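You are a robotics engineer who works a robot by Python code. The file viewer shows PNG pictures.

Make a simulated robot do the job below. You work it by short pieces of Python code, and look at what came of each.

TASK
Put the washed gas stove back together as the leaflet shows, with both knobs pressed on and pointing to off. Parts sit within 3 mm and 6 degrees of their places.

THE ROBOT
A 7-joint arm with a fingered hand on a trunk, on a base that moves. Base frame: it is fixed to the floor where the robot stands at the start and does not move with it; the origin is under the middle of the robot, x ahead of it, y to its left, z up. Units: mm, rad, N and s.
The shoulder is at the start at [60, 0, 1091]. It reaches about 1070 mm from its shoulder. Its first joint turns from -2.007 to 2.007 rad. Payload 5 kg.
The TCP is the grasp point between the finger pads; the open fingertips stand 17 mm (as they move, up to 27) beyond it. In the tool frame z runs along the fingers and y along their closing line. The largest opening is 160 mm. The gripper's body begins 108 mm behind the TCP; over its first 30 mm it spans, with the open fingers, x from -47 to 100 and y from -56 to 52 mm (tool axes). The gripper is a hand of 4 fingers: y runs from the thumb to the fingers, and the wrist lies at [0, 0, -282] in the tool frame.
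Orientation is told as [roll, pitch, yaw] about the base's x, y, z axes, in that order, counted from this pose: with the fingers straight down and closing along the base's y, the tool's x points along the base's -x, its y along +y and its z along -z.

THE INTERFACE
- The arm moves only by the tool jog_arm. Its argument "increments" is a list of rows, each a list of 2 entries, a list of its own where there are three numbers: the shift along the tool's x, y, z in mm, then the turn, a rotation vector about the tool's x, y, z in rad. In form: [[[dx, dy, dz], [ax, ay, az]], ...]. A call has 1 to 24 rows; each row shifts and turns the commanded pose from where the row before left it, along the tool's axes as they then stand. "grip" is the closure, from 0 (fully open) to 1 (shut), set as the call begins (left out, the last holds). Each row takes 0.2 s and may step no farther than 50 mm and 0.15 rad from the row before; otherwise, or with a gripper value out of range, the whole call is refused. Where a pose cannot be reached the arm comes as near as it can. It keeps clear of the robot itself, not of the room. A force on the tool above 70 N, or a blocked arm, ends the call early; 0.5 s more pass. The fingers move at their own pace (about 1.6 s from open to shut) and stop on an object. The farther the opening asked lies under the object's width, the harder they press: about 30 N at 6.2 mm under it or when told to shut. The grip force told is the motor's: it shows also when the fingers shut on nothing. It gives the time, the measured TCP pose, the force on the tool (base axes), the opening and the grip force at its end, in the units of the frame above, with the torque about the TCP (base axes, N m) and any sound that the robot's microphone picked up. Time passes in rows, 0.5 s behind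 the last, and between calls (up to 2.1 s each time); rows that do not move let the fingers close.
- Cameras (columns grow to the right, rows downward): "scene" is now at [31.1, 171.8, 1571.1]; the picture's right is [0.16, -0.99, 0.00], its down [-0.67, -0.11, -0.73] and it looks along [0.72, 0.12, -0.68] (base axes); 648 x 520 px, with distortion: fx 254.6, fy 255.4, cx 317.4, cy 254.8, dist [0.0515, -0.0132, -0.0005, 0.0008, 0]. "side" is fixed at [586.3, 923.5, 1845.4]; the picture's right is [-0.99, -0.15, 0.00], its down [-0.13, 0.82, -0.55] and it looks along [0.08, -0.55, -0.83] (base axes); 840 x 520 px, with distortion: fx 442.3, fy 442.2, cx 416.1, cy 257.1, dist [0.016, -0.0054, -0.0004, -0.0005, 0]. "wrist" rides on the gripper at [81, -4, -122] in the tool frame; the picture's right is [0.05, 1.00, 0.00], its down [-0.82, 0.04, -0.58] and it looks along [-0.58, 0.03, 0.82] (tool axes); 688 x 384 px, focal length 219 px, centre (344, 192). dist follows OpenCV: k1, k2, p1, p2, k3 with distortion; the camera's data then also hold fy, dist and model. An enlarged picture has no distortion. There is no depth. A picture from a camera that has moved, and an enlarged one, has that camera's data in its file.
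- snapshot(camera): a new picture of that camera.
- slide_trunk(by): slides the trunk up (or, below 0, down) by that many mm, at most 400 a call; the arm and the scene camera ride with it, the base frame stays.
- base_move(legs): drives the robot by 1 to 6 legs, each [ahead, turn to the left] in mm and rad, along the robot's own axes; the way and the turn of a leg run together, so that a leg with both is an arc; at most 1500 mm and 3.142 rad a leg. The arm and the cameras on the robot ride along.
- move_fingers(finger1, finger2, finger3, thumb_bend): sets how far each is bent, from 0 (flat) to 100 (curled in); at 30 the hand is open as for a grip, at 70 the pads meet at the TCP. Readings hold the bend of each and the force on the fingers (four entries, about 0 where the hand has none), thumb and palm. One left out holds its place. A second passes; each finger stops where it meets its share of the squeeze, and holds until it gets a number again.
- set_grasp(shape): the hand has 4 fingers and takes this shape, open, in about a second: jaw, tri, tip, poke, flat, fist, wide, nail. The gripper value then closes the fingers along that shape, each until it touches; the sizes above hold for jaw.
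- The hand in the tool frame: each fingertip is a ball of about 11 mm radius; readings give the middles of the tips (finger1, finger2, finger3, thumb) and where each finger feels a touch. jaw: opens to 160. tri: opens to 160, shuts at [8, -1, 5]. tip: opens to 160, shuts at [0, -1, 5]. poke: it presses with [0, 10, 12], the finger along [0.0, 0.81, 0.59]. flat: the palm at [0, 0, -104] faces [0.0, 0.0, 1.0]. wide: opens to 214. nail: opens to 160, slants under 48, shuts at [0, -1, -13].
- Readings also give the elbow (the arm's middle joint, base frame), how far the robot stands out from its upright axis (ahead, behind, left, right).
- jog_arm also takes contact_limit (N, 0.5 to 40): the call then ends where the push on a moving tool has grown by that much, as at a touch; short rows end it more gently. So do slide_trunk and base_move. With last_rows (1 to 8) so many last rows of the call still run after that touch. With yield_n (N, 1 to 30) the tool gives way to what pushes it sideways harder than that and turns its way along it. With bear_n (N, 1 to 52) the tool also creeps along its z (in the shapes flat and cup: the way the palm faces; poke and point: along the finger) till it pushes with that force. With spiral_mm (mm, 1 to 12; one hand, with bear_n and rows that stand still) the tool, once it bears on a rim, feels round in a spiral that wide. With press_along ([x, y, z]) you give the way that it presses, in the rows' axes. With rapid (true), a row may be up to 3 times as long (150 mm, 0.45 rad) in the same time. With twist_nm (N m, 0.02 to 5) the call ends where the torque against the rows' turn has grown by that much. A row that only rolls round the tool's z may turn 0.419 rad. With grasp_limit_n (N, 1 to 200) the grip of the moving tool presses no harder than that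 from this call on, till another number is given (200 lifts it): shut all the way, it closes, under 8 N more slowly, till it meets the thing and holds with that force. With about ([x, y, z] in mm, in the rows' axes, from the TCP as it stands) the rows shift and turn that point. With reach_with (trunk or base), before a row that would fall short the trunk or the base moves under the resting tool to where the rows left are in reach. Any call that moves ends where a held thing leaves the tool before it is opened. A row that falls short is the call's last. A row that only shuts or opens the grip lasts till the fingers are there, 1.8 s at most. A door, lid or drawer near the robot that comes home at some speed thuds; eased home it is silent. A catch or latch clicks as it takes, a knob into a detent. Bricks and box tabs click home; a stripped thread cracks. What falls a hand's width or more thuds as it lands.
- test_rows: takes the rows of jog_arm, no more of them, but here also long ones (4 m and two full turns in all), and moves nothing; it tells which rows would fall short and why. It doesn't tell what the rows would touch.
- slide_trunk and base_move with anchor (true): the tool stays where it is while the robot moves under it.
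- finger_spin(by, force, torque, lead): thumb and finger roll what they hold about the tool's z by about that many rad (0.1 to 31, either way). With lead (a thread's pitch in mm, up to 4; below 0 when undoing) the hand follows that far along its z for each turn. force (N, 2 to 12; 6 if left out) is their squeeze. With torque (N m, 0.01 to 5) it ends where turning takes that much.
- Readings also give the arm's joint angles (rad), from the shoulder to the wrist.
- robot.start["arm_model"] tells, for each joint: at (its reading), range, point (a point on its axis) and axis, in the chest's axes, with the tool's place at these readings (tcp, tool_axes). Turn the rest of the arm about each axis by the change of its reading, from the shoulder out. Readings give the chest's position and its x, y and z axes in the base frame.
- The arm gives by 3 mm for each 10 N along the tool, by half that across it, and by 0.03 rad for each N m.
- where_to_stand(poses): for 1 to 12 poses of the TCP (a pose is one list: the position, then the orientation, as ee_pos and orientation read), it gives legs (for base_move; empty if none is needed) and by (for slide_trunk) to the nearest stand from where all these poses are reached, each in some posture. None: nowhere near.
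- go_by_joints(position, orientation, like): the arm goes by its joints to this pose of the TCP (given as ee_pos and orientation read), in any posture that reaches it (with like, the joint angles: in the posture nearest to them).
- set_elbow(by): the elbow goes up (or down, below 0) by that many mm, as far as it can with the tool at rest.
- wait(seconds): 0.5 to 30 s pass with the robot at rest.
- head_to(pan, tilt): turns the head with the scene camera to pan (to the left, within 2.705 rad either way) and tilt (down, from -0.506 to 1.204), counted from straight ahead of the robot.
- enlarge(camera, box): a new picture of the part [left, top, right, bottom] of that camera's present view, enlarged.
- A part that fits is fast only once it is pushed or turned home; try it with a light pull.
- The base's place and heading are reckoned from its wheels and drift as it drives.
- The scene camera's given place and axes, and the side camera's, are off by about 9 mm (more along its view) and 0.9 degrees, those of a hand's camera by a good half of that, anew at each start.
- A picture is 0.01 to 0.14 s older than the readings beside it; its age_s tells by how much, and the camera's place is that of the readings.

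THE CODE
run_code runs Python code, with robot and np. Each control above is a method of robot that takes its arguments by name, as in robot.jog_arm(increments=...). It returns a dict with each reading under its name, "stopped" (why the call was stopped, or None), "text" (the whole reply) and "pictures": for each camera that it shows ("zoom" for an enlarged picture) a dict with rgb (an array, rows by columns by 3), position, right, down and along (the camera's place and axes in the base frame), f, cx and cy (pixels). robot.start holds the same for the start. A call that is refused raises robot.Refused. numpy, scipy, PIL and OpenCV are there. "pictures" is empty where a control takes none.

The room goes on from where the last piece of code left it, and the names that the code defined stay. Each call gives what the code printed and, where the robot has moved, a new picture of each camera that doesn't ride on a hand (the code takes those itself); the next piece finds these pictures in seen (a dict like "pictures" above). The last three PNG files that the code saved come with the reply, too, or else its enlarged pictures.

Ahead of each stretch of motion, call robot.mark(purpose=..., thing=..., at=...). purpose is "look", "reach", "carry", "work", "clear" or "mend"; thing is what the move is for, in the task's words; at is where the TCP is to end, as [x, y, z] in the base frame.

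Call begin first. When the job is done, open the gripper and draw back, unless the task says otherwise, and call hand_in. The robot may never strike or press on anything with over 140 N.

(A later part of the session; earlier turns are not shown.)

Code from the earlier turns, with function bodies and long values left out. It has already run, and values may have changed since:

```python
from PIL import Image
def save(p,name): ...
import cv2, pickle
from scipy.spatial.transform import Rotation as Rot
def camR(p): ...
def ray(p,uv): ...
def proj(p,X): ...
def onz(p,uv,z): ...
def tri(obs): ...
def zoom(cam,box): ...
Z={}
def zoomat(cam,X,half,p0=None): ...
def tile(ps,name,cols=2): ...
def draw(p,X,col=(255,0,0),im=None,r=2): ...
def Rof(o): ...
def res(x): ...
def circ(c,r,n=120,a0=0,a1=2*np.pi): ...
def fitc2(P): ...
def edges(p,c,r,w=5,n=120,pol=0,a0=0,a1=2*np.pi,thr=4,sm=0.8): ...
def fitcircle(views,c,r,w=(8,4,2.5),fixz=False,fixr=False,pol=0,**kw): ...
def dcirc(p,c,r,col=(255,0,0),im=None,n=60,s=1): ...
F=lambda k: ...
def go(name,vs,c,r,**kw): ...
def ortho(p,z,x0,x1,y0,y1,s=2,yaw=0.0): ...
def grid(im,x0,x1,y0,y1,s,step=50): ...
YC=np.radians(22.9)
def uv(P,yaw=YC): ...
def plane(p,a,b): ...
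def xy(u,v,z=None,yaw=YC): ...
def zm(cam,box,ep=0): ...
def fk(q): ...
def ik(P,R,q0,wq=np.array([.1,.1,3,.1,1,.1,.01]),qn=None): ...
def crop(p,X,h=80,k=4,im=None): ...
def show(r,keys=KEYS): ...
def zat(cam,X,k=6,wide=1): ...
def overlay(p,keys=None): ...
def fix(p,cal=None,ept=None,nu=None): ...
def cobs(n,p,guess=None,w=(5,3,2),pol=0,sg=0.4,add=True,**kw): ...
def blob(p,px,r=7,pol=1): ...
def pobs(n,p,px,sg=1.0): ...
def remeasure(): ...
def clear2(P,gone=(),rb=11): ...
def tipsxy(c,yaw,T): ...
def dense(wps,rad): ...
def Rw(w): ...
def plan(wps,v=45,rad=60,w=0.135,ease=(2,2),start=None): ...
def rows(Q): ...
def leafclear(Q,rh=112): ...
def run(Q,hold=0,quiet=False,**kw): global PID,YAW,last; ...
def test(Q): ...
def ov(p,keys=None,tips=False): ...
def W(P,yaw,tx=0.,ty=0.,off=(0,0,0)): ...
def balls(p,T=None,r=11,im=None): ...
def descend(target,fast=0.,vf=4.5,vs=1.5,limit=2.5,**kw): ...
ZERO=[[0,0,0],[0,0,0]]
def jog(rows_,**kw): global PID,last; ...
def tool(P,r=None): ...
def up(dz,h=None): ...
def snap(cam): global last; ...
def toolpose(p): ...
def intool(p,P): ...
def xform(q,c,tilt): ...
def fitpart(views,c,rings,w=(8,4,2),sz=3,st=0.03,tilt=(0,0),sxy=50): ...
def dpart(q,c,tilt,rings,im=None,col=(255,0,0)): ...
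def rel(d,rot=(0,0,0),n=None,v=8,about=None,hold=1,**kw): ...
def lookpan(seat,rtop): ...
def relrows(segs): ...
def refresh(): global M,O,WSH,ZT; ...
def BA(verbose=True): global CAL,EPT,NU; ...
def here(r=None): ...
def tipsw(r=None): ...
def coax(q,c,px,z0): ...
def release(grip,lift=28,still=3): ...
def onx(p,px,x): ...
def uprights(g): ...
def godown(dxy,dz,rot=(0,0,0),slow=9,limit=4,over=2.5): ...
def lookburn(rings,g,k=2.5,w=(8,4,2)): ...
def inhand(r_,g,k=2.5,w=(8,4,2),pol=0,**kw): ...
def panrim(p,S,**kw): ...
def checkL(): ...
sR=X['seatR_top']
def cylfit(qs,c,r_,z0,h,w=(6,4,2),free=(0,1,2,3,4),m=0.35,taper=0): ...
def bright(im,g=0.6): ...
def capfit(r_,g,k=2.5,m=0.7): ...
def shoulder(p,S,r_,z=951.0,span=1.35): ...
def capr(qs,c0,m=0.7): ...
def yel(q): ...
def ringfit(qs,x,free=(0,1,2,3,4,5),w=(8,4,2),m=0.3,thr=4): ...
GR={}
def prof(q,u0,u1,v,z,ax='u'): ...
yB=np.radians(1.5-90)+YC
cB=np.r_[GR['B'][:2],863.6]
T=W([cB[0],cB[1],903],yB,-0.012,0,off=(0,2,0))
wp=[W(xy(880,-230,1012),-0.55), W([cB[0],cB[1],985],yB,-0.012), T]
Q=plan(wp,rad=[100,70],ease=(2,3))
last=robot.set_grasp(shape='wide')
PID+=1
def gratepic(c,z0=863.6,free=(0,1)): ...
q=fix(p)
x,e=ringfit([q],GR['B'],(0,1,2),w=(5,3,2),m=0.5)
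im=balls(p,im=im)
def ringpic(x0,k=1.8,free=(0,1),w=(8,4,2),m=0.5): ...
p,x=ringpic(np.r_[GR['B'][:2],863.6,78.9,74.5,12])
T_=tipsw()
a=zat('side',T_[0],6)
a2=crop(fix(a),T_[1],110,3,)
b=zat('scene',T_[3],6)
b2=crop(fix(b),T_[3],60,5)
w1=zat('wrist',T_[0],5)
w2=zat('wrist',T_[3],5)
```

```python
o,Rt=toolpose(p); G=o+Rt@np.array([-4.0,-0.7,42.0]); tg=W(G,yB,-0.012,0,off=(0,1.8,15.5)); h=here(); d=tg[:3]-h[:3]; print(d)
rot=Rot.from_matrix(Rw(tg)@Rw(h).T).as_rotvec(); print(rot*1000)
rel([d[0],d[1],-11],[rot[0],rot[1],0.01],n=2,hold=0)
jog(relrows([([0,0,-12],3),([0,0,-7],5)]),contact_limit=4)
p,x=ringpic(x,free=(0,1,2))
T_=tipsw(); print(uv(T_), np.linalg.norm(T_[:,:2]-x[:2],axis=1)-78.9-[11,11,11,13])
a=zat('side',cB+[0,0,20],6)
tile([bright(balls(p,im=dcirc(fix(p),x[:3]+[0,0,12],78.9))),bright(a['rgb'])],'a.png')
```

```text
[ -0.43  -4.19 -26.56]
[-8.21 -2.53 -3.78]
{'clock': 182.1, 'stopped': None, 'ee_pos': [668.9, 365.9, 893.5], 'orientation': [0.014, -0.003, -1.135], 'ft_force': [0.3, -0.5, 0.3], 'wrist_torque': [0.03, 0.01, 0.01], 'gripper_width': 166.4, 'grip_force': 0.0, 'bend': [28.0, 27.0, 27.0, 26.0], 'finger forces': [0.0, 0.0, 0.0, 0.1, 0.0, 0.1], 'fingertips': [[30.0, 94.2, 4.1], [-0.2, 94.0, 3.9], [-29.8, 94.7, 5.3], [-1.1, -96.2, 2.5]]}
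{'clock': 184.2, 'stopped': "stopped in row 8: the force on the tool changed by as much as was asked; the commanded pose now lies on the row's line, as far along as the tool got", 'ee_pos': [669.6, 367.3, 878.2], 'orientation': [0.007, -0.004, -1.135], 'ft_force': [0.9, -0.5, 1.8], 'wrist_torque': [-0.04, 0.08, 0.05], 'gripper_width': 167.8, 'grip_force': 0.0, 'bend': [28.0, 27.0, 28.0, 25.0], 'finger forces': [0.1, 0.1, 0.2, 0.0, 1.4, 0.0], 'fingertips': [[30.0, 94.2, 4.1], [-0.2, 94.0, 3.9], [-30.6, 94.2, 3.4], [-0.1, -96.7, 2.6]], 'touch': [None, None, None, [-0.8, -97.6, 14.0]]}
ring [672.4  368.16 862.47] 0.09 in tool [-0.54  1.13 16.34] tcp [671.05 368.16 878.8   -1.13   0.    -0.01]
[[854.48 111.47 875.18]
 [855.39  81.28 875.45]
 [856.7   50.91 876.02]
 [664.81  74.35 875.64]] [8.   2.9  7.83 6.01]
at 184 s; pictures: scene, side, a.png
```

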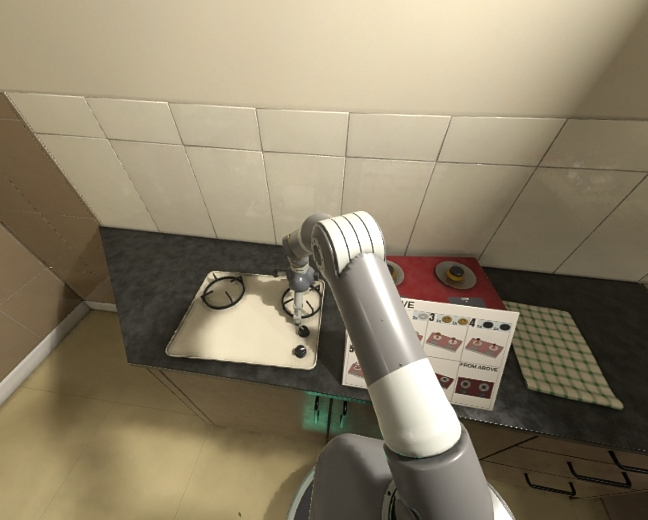

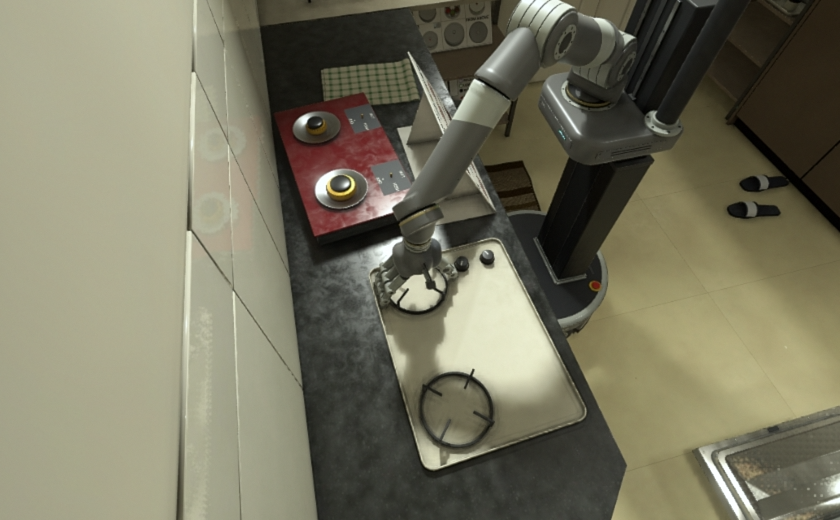

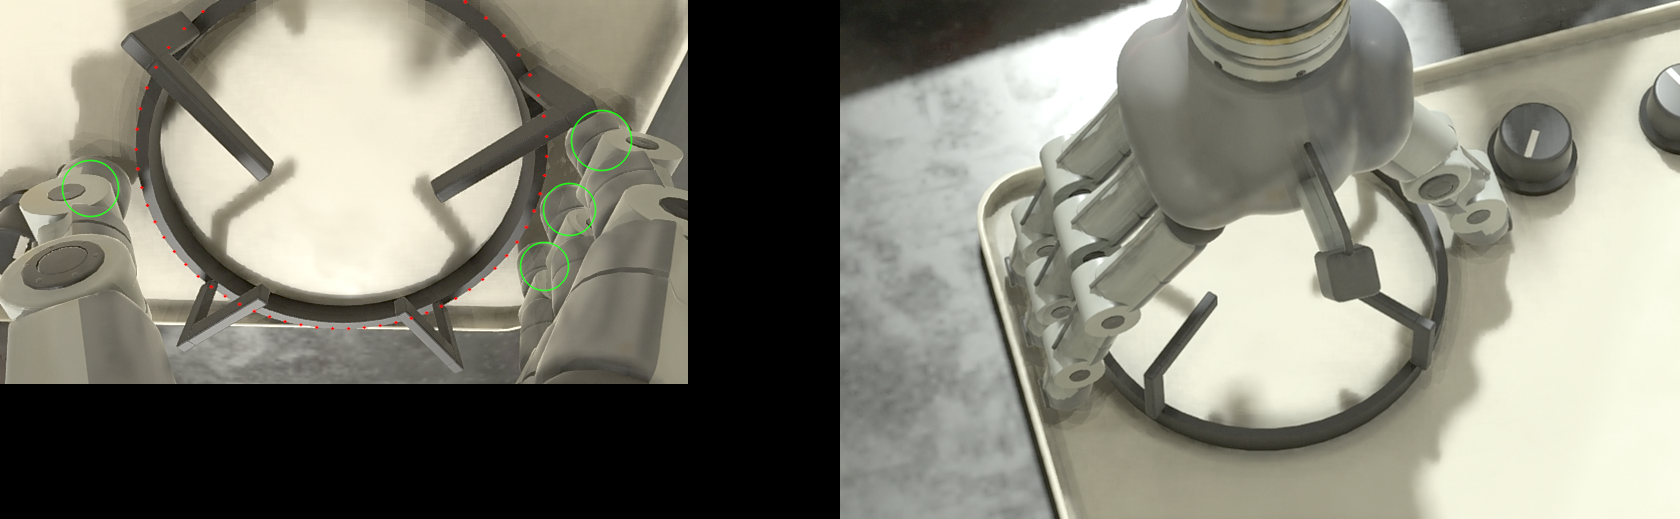

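```python
jog(relrows([([0,0,2.0],2)])+[ZERO]*6,grip=0.5,grasp_limit_n=20)
print(last['touch'])
robot.mark(purpose='carry',thing='right grate',at=[1054.6,-97.3,944])
if last['grip_force']>8 and last['gripper_width']>145:
    jog(relrows([([0,0.0,6],2),([-1,3,18],2)]))
x2=x.copy(); x2[:3]=here()[:3]+[0,0,-16.5]
p,x2=ringpic(x2,free=(0,1,2))
a=zat('side',cB+[0,0,20],6)
tile([bright(balls(p,im=dcirc(fix(p),x2[:3]+[0,0,12],78.9))),bright(a['rgb'])],'a.png')
```

```text
{'clock': 185.9, 'stopped': None, 'ee_pos': [668.9, 366.2, 880.8], 'orientation': [0.001, -0.002, -1.136], 'ft_force': [-1.0, 0.6, 2.6], 'wrist_torque': [-0.01, 0.23, 0.11], 'gripper_width': 145.8, 'grip_force': 20.1, 'bend': [35.0, 33.0, 36.0, 33.0], 'finger forces': [5.1, 7.2, 7.0, 0.0, 19.7, 0.0], 'fingertips': [[30.1, 79.8, 6.9], [-0.1, 85.3, 6.5], [-30.1, 79.1, 6.7], [0.2, -89.4, 4.7]], 'touch': [[27.4, 75.8, 8.8], [-1.3, 76.6, 6.0], [-28.4, 72.4, 7.0], [0.6, -78.5, 4.7]]}
[[27.4, 75.8, 8.8], [-1.3, 76.6, 6.0], [-28.4, 72.4, 7.0], [0.6, -78.5, 4.7]]
{'clock': 187.2, 'stopped': None, 'ee_pos': [669.1, 369.2, 903.5], 'orientation': [0.006, -0.003, -1.138], 'ft_force': [0.6, -0.1, -3.4], 'wrist_torque': [-0.05, 0.03, -0.01], 'gripper_width': 145.7, 'grip_force': 20.1, 'bend': [35.0, 33.0, 36.0, 33.0], 'finger forces': [5.0, 7.3, 6.9, 0.0, 18.7, 0.1], 'fingertips': [[30.1, 79.8, 6.9], [-0.1, 85.3, 6.5], [-30.1, 79.1, 6.7], [-0.1, -87.3, 3.8]], 'touch': [[26.2, 72.6, 4.7], [-1.0, 77.0, 6.3], [-28.5, 71.4, 5.3], [1.9, -79.3, 5.3]]}
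ring [669.06 368.65 886.67] 0.19 in tool [-1.38 -0.26 18.52] tcp [668.58 369.99 905.2   -1.14   0.    -0.01]
at 187 s; pictures: scene, side, a.png
```

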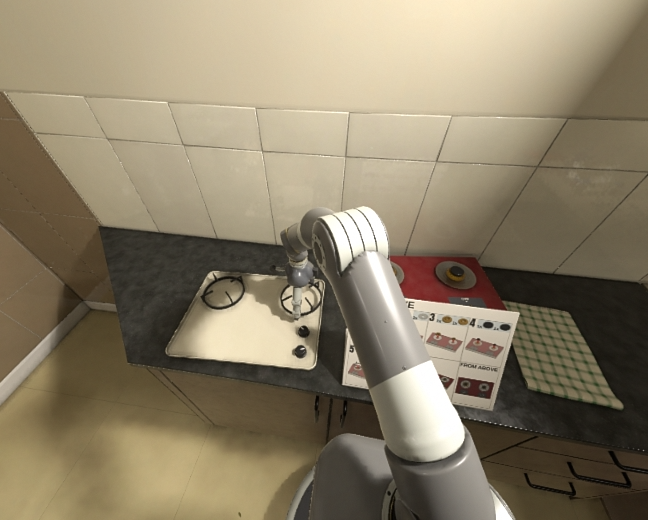

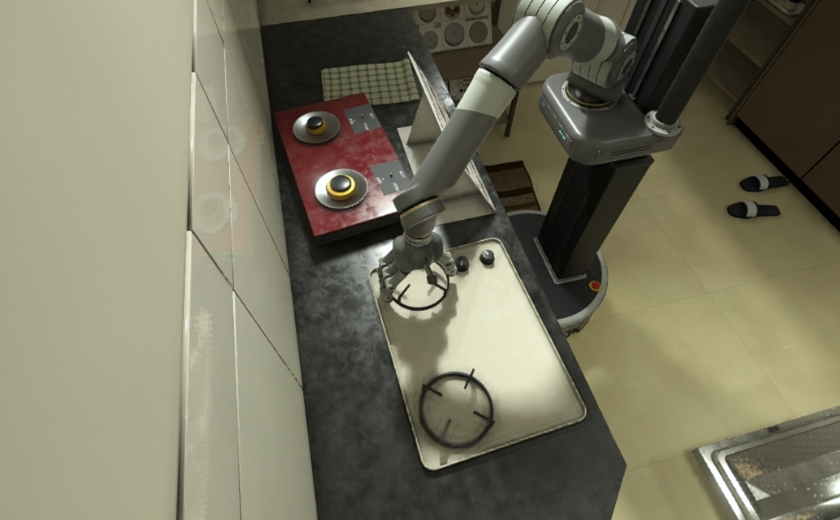

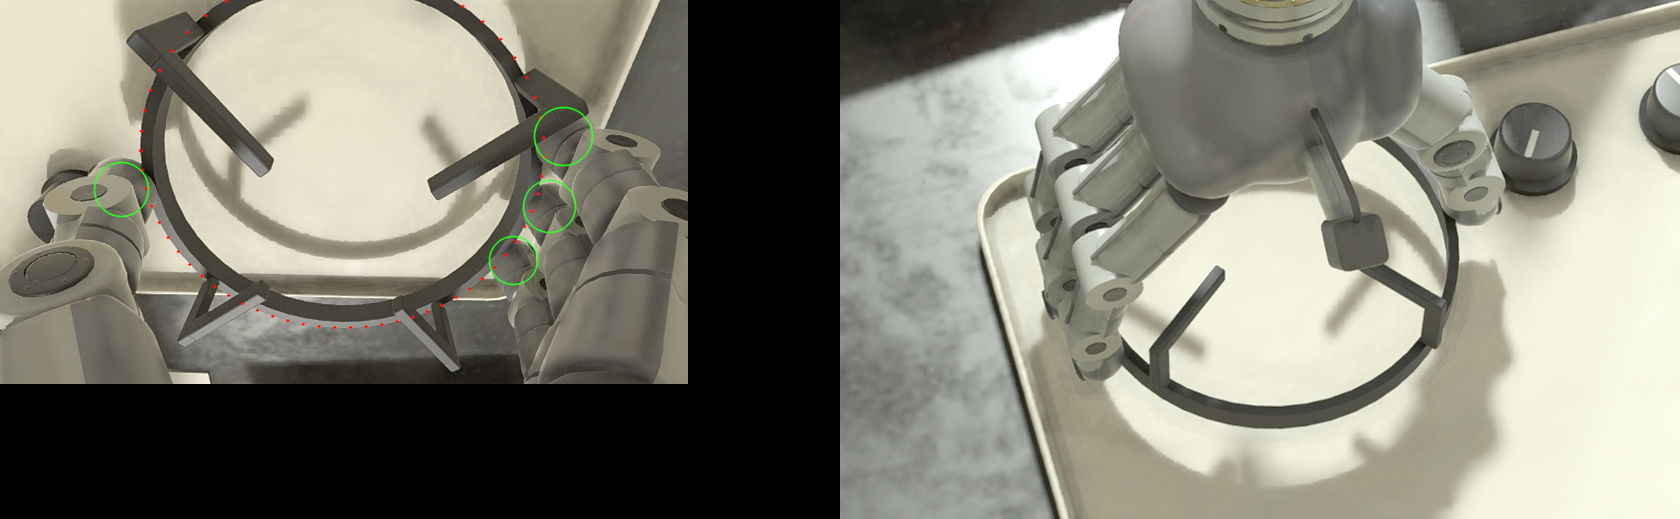

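```python
gOff=np.array([-1.4,-0.3,18.5]); yG=-0.961
T=W([sR[0],sR[1],950],yG,-0.006,0,off=gOff)
wp=[up(100), W(xy(875,-230,1018),-1.03,-0.006), up(48,T), T]
Q=plan(wp,v=40,rad=[70,100,45],ease=(2,3)); test(Q); print(np.c_[uv(Q[:,:3]),Q[:,3]*100].round(0))
if len(Q)<=25:
    run(Q)
    x2[:3]=here()[:3]+Rw(here())@gOff
    p,x2=ringpic(x2,k=1.5,free=(0,1,2))
    pr=panrim(p,sR); sh=shoulder(p,sR,27.7)
    q=fix(p); im=dcirc(q,x2[:3]+[0,0,12],78.9); im=dcirc(q,pr,71.3,(0,255,0),im)
    a=zm('side',[270,88,410,175],1)
    tile([cv2.resize(bright(im),None,fx=1.4,fy=1.4),bright(a['rgb'])],'a.png')
```

```text
21 rows; leaflet clearance 72.9 | every row is in reach
[[ 760.   81.  905. -114.]
 [ 760.   81.  918. -114.]
 [ 760.   80.  944. -114.]
 [ 764.   70.  980. -113.]
 [ 774.   42. 1003. -112.]
 [ 787.    6. 1008. -111.]
 [ 801.  -30. 1010. -110.]
 [ 814.  -66. 1011. -109.]
 [ 828. -102. 1013. -107.]
 [ 841. -138. 1014. -106.]
 [ 854. -175. 1016. -105.]
 [ 866. -211. 1017. -104.]
 [ 877. -248. 1017. -103.]
 [ 886. -286. 1017. -102.]
 [ 895. -323. 1017. -101.]
 [ 903. -361. 1017. -100.]
 [ 912. -398. 1017.  -99.]
 [ 920. -436. 1017.  -98.]
 [ 928. -474. 1014.  -97.]
 [ 933. -495.  997.  -96.]
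 [ 934. -499.  978.  -96.]
 [ 934. -499.  969.  -96.]]
{'clock': 191.9, 'stopped': None, 'ee_pos': [1052.7, -98.5, 969.6], 'orientation': [0.012, -0.004, -0.965], 'ft_force': [-0.1, -0.2, -3.2], 'wrist_torque': [-0.02, -0.01, 0.0], 'gripper_width': 145.3, 'grip_force': 20.2, 'bend': [36.0, 33.0, 36.0, 33.0], 'finger forces': [4.1, 7.1, 7.2, 0.0, 17.5, 0.1], 'fingertips': [[30.1, 79.7, 6.9], [0.5, 83.9, 7.2], [-30.0, 78.9, 5.6], [0.7, -88.8, 5.2]], 'joint angles': [0.319, 1.194, -0.047, 0.654, -0.398, 1.527, -1.004], 'elbow': [661.3, -119.8, 1322.2], 'robot x, y, heading': [229.5, -170.4, 0.399], 'chest position': [233.6, -171.2, 1214.0]}
err [-1.25 -2.44  1.1 ] [-4.   0.1 -7.2] mrad
ring [1053.15  -99.7   949.56] 0.09 in tool [-2.11 -0.98 19.45] tcp [1052.57  -97.47  969.01   -0.96    0.     -0.01]
pan rim [1053.4   -98.04  938.3 ] d 142.66 res 0.17 n 100
shoulder [1054.25  -97.75  951.  ] r 27.80 res 0.04 119
  fixed r [1054.17  -97.65  951.  ] 0.05
at 192 s; pictures: scene, side, a.png
```

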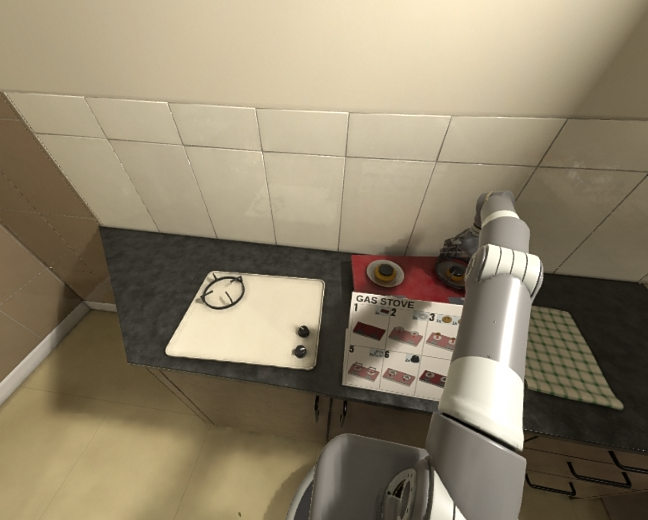

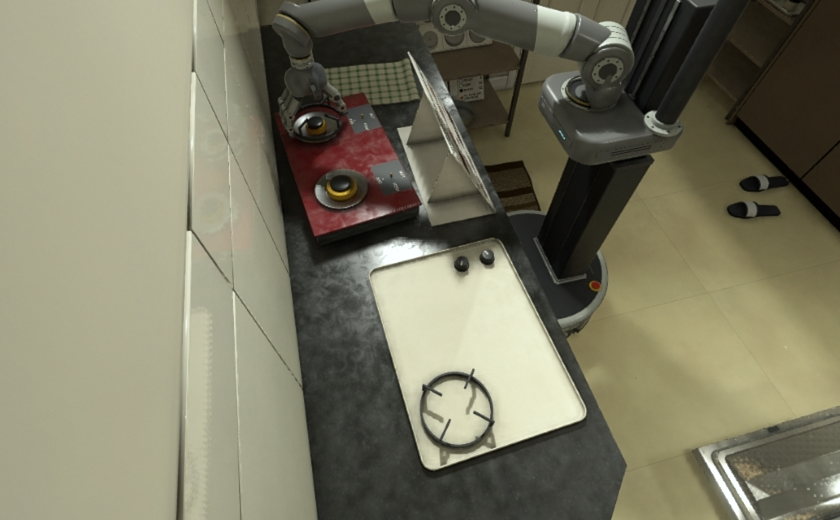

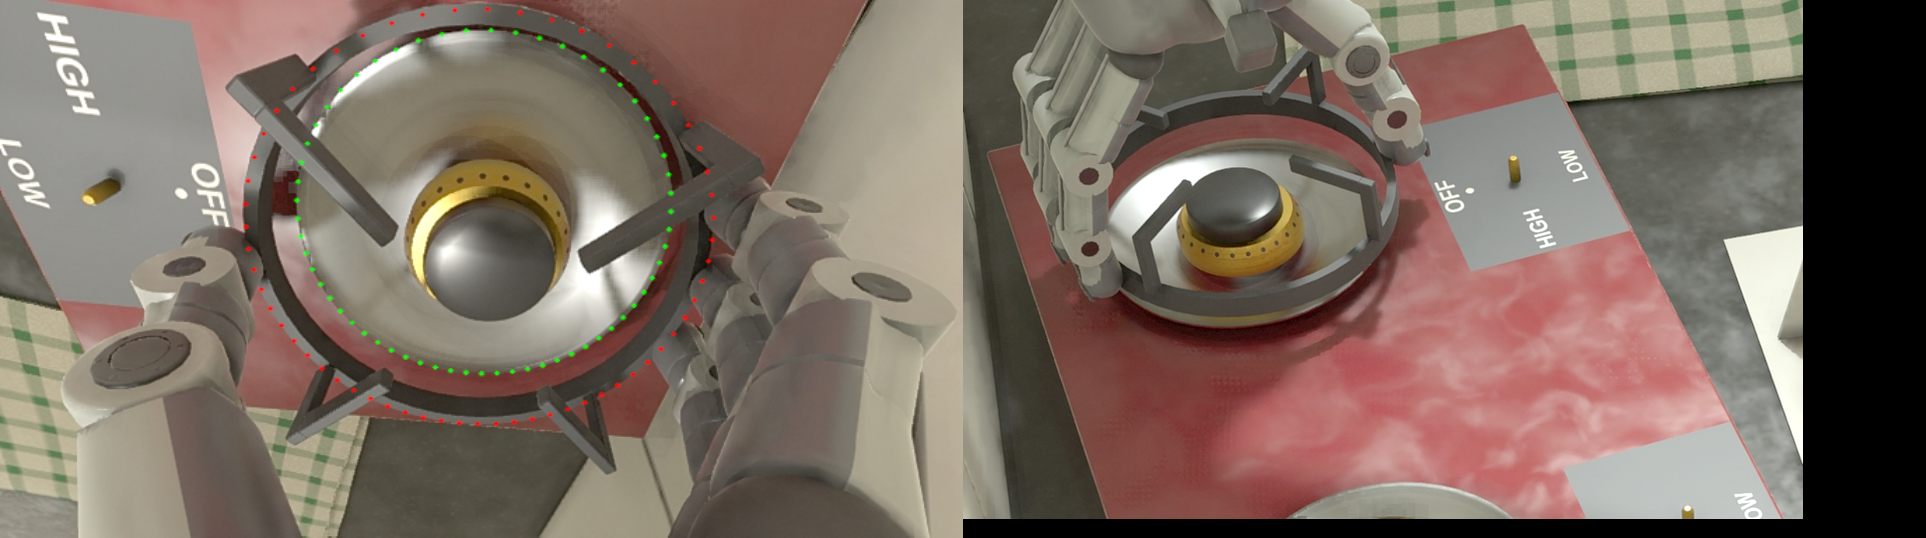

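```python
YS=np.radians(30.5)
def prongview(q,c,zt,s=4,R=100):
    u0,v0=uv(np.array(c)[:2],YS)[0]; im=ortho(q,zt,u0-R,u0+R,v0-R,v0+R,s,YS).copy(); im=bright(im); n=im.shape[0]
    for a_ in (45,135,225,315):
        for r_ in range(20,96,3):
            cv2.circle(im,(int(round(n/2-s*r_*np.sin(np.radians(a_)))),int(round(n/2-s*r_*np.cos(np.radians(a_))))),1,(255,0,0),-1)
    return im
tile([prongview(q,x2,x2[2]+43.7),prongview(fix(a),x2,x2[2]+43.7)],'a.png')
print([k for k in Z])
```

```text
['side_stove', 'side_tray', 'scene_tray', 'scene_stove', 'scene_leaf', 'side_panA', 'scene_panA', 'side_panB', 'scene_panB', 'side_grA', 'scene_grA', 'side_grB', 'scene_grB', 'side_burnL', 'scene_burnL', 'side_burnS', 'scene_burnS', 'side_capL', 'scene_capL', 'side_capS', 'scene_capS', 'side_knob1', 'scene_knob1', 'side_knob2', 'scene_knob2', 'w_tray1', 'w_tray2', 'w_leaf', 'side_hand', 'scene_hand', 'side_leaf', 'side_base', 'scene_base', 'w_door', 'w_base', 'side_seatL', 'side_seatR', 'scene_seatL', 's1_panA', 's1_panB', 's1_burn', 's1_stove', 'w1_L', 'w1_R', 'w1_panB', 'w1_knob', 'w1_st', 's1_leaf', 'w1_leaf', 'w2_panB', 'w2_panBh', 'w2_gr', 'w2_grA', 'side2_hand', 'w3_panB', 'w3_panBh', 'side3_hand', 's3_hand', 'w4', 'side4_hand', 'w4h', 'w5', 'w5h', 'side5', 's5', 'w6', 'w6h', 'side6', 'w7', 'tmp', 'side8', 'side9', 's9', 's10', 'side10', 'side11', 's11', 'side_tray2', 'scene_tray2', 'cs_w', 'cs_s', 'cs_c', 'gB_s', 'gB_c', 'gA_s', 'gA_c']
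at 192 s; pictures: a.png
```

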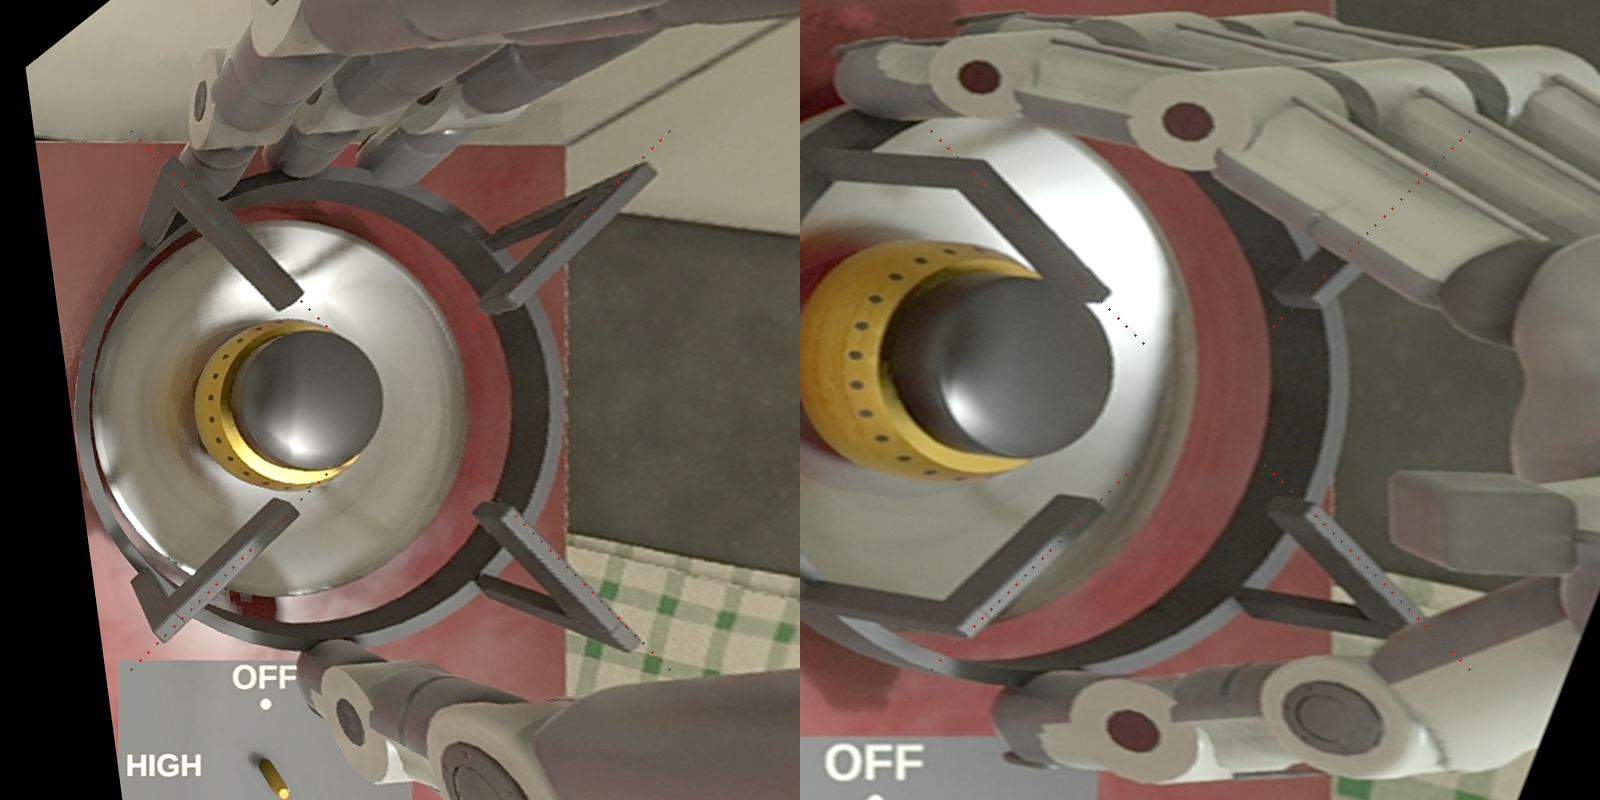

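```python
tile([Z[k]['rgb'] for k in('scene_leaf','s1_leaf','w1_leaf','w_leaf')],'a.png')
```

```text
at 192 s; pictures: a.png
```

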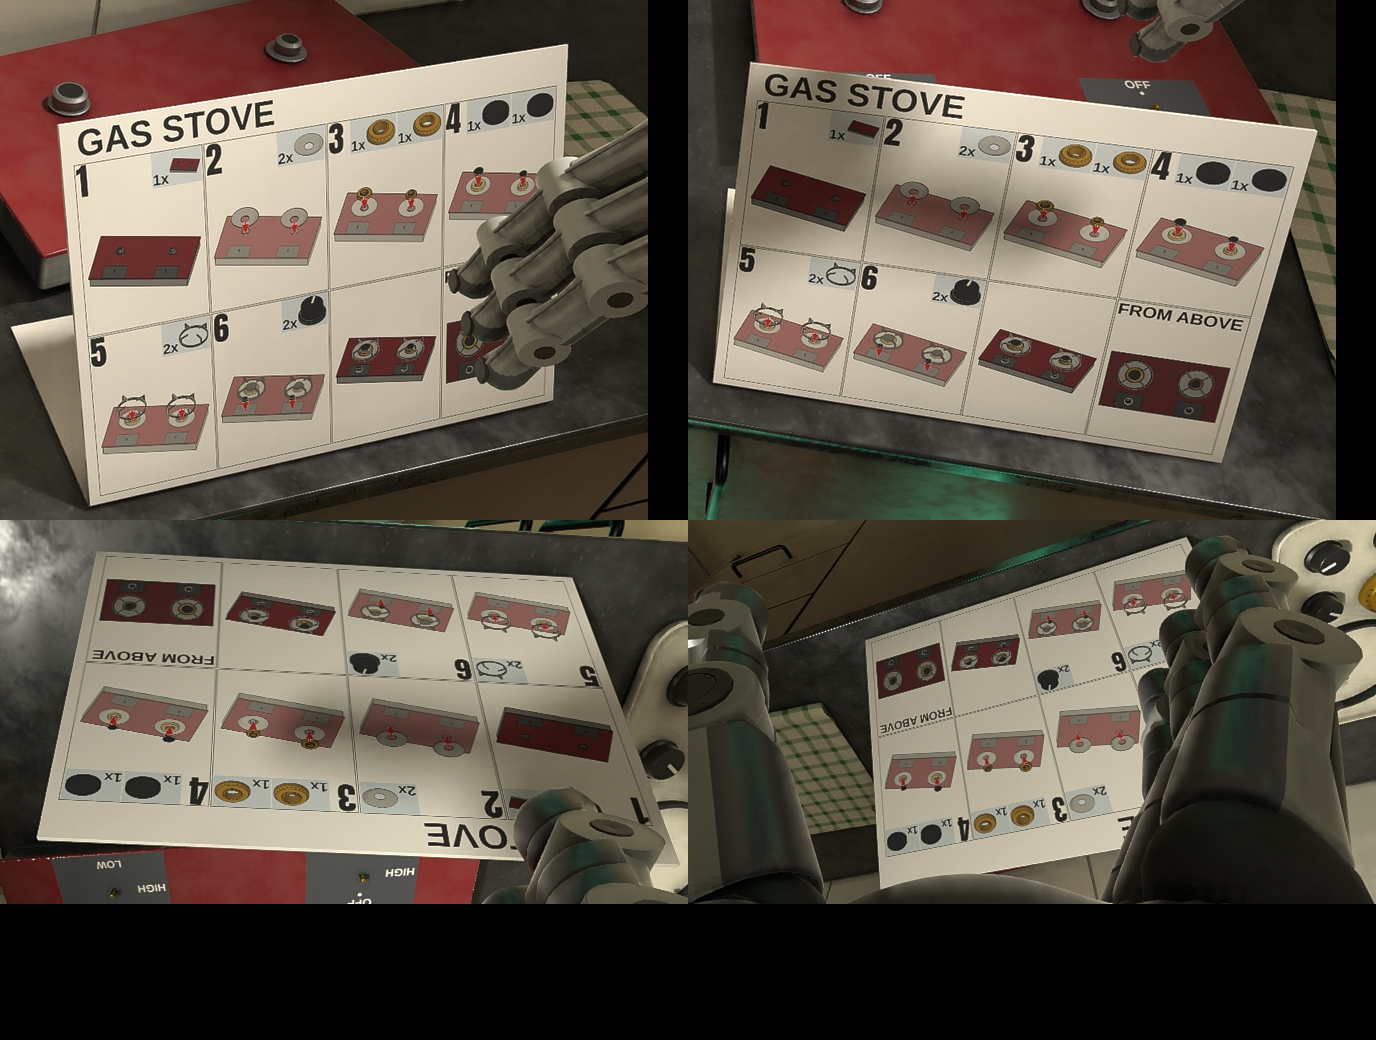

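```python
jog(relrows([([0.8,1.8,-7],2),([0,0,-12],4),([0,0,-7],6)]),contact_limit=4.5)
x2[:3]=here()[:3]+Rw(here())@np.array([-2.1,-1,19])
p,x2=ringpic(x2,k=1.5,free=(0,1,2))
sh=shoulder(p,sR,27.7)
q=fix(p); im=dcirc(q,x2[:3]+[0,0,12],78.9)
a=zm('side',[270,88,410,175],1)
tile([cv2.resize(bright(im),None,fx=1.4,fy=1.4),bright(a['rgb'])],'a.png')
```

```text
{'clock': 195.2, 'stopped': "stopped in row 12: the force on the tool changed by as much as was asked; the commanded pose now lies on the row's line, as far along as the tool got", 'ee_pos': [1051.6, -96.5, 944.7], 'orientation': [0.003, -0.003, -0.966], 'ft_force': [0.0, -0.5, -0.5], 'wrist_torque': [0.0, 0.07, -0.02], 'gripper_width': 144.5, 'grip_force': 20.1, 'bend': [36.0, 33.0, 36.0, 33.0], 'finger forces': [4.2, 7.3, 7.7, 0.1, 17.5, 0.0], 'fingertips': [[30.1, 79.7, 6.9], [0.5, 83.9, 7.2], [-29.5, 77.6, 6.7], [0.7, -88.8, 5.2]], 'touch': [[27.3, 73.4, 7.0], [-1.4, 75.6, 6.1], [-28.2, 72.3, 6.7], [0.6, -80.0, 4.9]]}
ring [1053.27  -95.41  924.02] 0.13 in tool [ 0.31  0.97 21.21] tcp [1052.58  -96.23  945.23   -0.96    0.     -0.  ]
shoulder [1054.2   -98.49  951.  ] r 27.79 res 0.04 116
  fixed r [1054.13  -98.39  951.  ] 0.05
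at 195 s; pictures: scene, side, a.png
```

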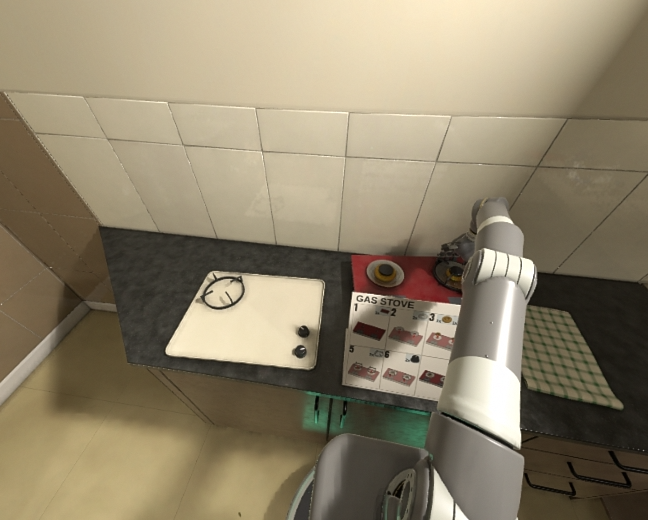

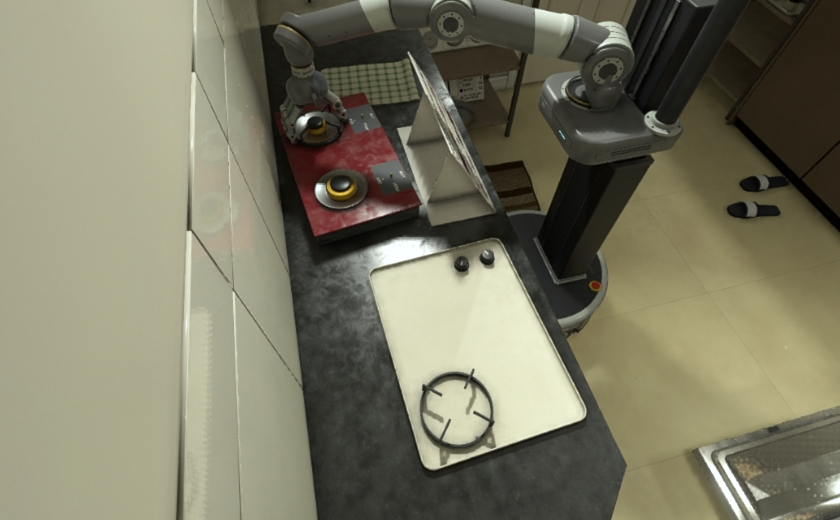

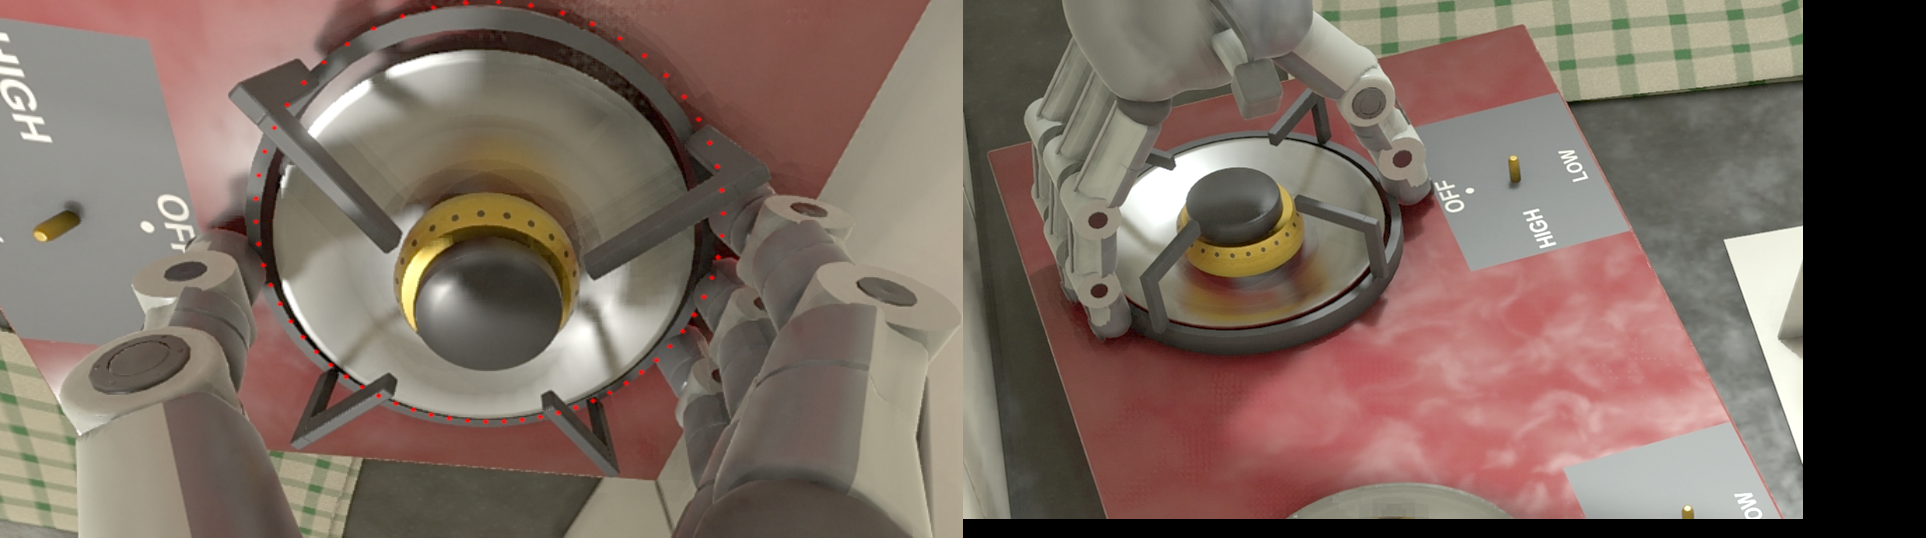

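```python
def topv(q,c,z,R=90,s=5):
    u0,v0=uv(np.array(c)[:2],YS)[0]; return bright(ortho(q,z,u0-R,u0+R,v0-R,v0+R,s,YS))
a=zat('side',sR,6)
wn=zat('wrist',sR+np.r_[50*np.array([-np.sin(YS),np.cos(YS)]),-8],3)
tile([topv(q,sR,938.8),topv(fix(a),sR,938.8)],'a.png')
for qq in (q,fix(a)):
    print(fitcircle([qq],[sR[0],sR[1],938.3],71.3,fixz=True,w=(4,2,1.5),pol=-1)[:3])
    print(fitcircle([qq],[sR[0],sR[1],939],74.5,fixz=True,w=(4,2,1.5),pol=1)[:3])
```

```text
(array([1053.4 ,  -98.75,  938.3 ]), np.float64(71.33657198693822), 0.11719247947813471)
(array([1051.79,  -97.52,  939.  ]), np.float64(73.99097547000609), 0.09053810142134466)
(array([1054.38,  -97.7 ,  938.3 ]), np.float64(71.83921089417437), 0.0829048363579119)
(array([1053.13,  -96.78,  939.  ]), np.float64(74.33415347379187), 0.1088180228254032)
at 195 s; pictures: a.png
```

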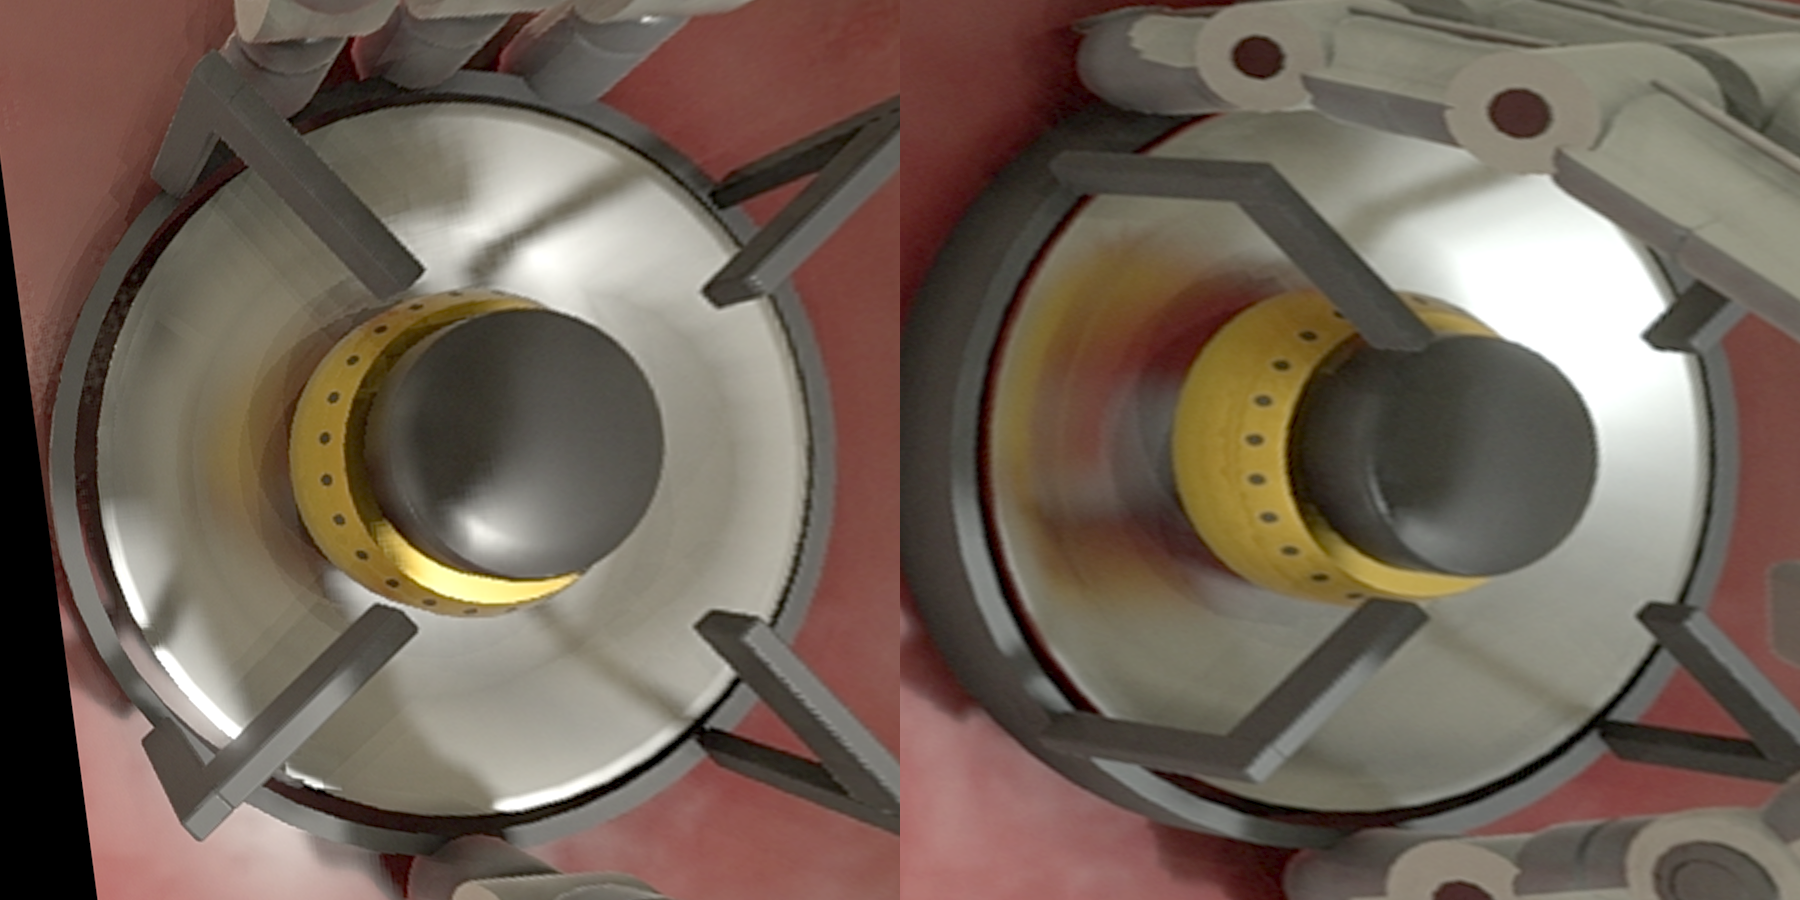

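```python
jog(relrows([([1.4,-1.0,0],2)])+[ZERO],grasp_limit_n=4)
def gaps(S,k=1.5):
    snap('wrist'); p=zat('wrist',S+[0,0,-12],k); q=fix(p); a=zat('side',S,6); out=[]
    for qq in (q,fix(a)):
        c1=fitcircle([qq],[S[0],S[1],938.3],71.4,fixz=True,w=(4,2,1.5),pol=-1); c2=fitcircle([qq],[S[0],S[1],939],74.3,fixz=True,w=(4,2,1.5),pol=1)
        print('pan',c1[0],round(c1[1],1),'ring',c2[0],round(c2[1],1),'ring-pan',(c2[0]-c1[0])[:2])
    return q,fix(a)
q,qa=gaps(sR)
tile([topv(q,sR,938.8,s=4),topv(qa,sR,938.8,s=4)],'a.png')
```

```text
{'clock': 196.2, 'stopped': None, 'ee_pos': [1054.2, -98.0, 946.2], 'orientation': [0.007, -0.003, -0.964], 'ft_force': [0.3, -0.6, -2.4], 'wrist_torque': [0.02, 0.07, -0.04], 'gripper_width': 146.1, 'grip_force': 4.6, 'bend': [35.0, 33.0, 36.0, 33.0], 'finger forces': [0.8, 3.3, 2.2, 0.0, 5.8, 0.0], 'fingertips': [[29.1, 80.0, 7.3], [-0.2, 83.5, 6.2], [-29.5, 78.9, 7.0], [-0.2, -90.7, 3.0]], 'touch': [[25.9, 71.9, 5.9], [-1.3, 75.7, 5.8], [-28.0, 70.1, 7.6], [1.7, -80.1, 5.4]]}
pan [1054.22  -97.48  938.3 ] 70.9 ring [1053.66  -97.45  939.  ] 73.7 ring-pan [-0.57  0.03]
pan [1054.42  -97.89  938.3 ] 71.8 ring [1054.    -98.19  939.  ] 74.4 ring-pan [-0.42 -0.3 ]
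at 196 s; pictures: scene, side, a.png
```

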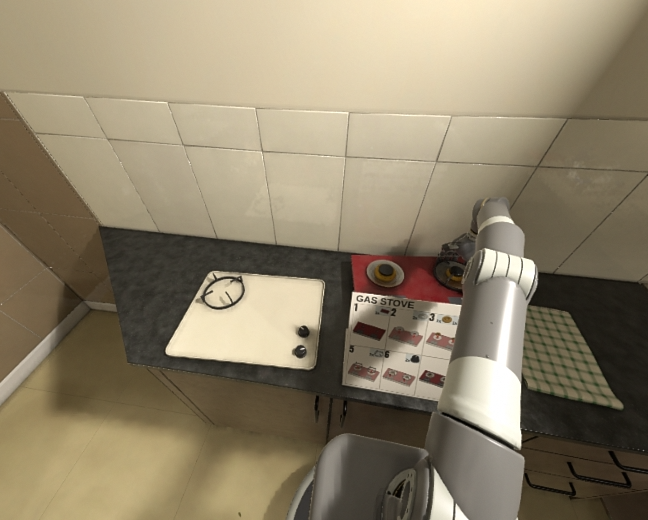

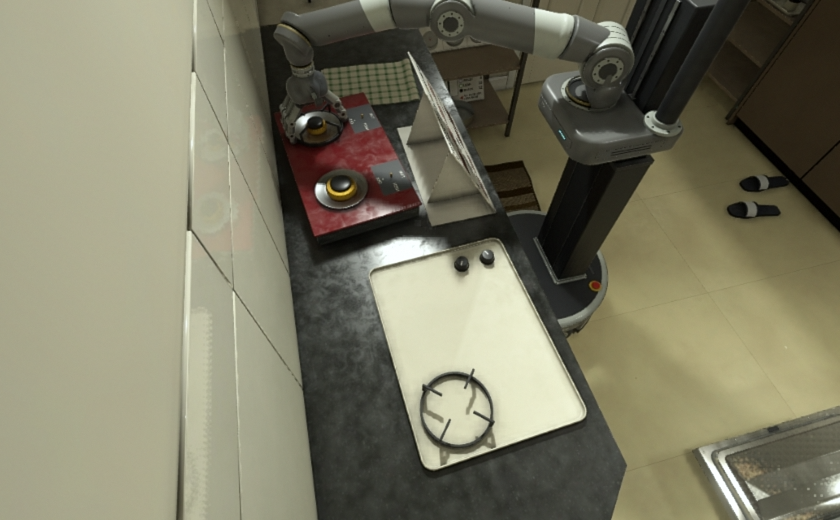

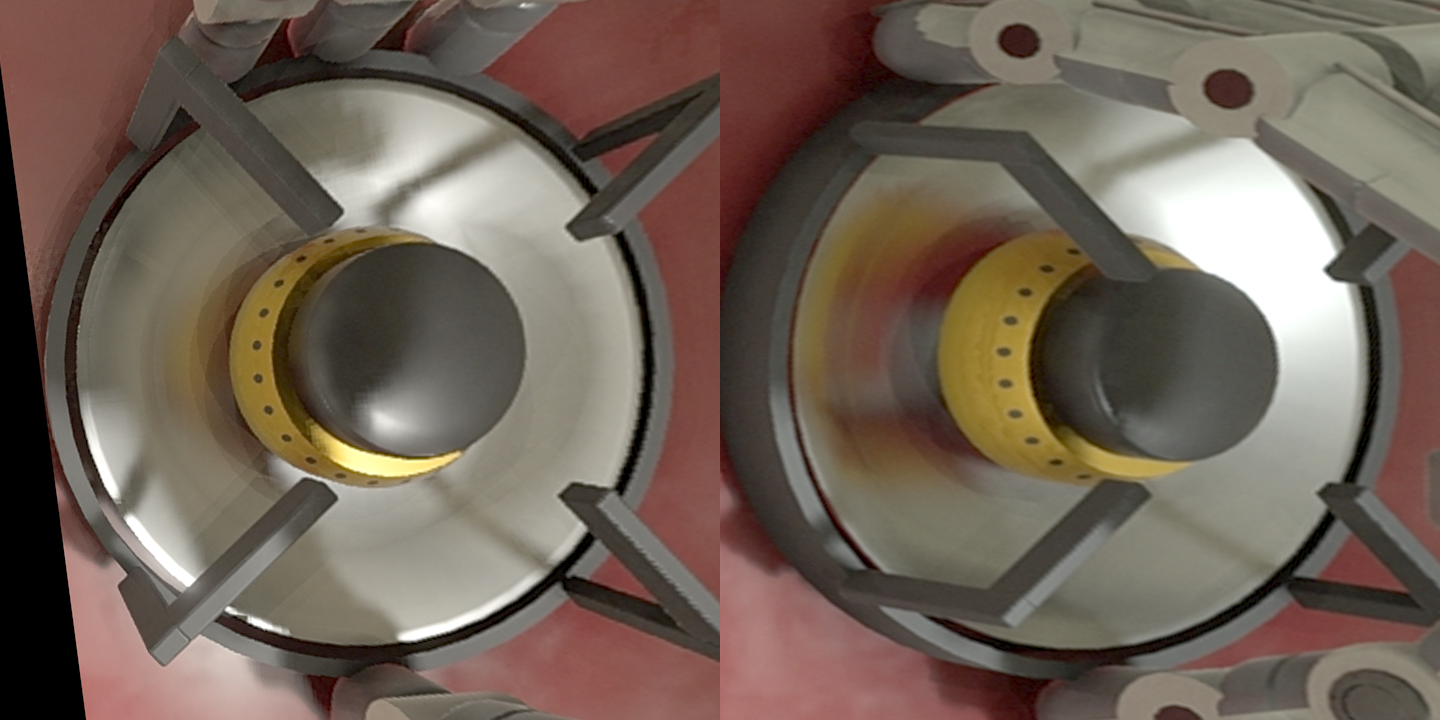

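```python
robot.mark(purpose='clear',thing='right grate',at=[1015,-94,1020])
jog([ZERO]*5+relrows([([0,0,5],1),([0,0,18],1),([0,0,24],1),([-18,1.5,18],1),([-20,1.5,8],1)]),grip=0.19)
q,qa=gaps(sR,2.2)
a=zm('side',[270,88,410,175],1)
tile([prongview(qa,sR,970.7),bright(a['rgb'])],'a.png')
# emulate the next stand
b0=np.array(last['robot x, y, heading']); 
def endpose(b,legs):
    x,y,h=b
    for L,t in legs:
        if abs(t)<1e-6: x+=L*np.cos(h); y+=L*np.sin(h)
        else: x+=L/t*(np.sin(h+t)-np.sin(h)); y+=-L/t*(np.cos(h+t)-np.cos(h)); h+=t
    return np.array([x,y,h])
legs=[[-114,1.047],[184,0]]; b1=endpose(b0,legs); print(uv(b0[:2]),uv(b1[:2]),np.degrees(b1[2]-YC))
def asnow(P,yaw):
    R_=Rot.from_rotvec([0,0,b0[2]-b1[2]]).as_matrix(); return W(R_@(np.array(P)-[b1[0],b1[1],0])+[b0[0],b0[1],0],yaw+b0[2]-b1[2])
for n,P,yaw in (('grA',[539,656,880],-1.12),('seatL',[918,135,945],-1.04),('stemR',[929,-171,945],-1.04),('stemR',[929,-171,945],0.3),('stemL',[792,62,945],0.3)):
    Q=plan([asnow(P,yaw)],v=60,w=0.2); Q=Q[np.unique(np.linspace(0,len(Q)-1,24).round().astype(int))]
    print(n,robot.test_rows(increments=rows(Q))['text'].split('\n')[0][:300])
```

```text
{'clock': 199.7, 'stopped': None, 'ee_pos': [1015.4, -93.0, 1017.6], 'orientation': [0.014, -0.006, -0.964], 'ft_force': [-0.7, -0.5, 0.4], 'wrist_torque': [-0.02, -0.01, 0.01], 'gripper_width': 173.6, 'grip_force': 0.0, 'bend': [26.0, 25.0, 25.0, 20.0], 'finger forces': [0.0, 0.1, 0.0, 0.0, 0.1, 0.0], 'fingertips': [[30.0, 96.8, 3.1], [0.0, 96.7, 3.0], [-30.6, 96.9, 3.6], [0.3, -99.4, -0.3]]}
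pan [1054.03  -97.5   938.3 ] 71.9 ring [1053.16  -97.31  939.  ] 74.2 ring-pan [-0.87  0.19]
pan [1054.58  -97.8   938.3 ] 71.9 ring [1053.82  -97.81  939.  ] 74.3 ring-pan [-0.75 -0.01]
[[ 145.2  -246.31]] [[ 143.02 -141.4 ]] 59.94969717591704
grA every row is in reach
seatL every row is in reach
stemR every row is in reach
stemR every row is in reach
stemL every row is in reach
at 200 s; pictures: scene, side, a.png
```

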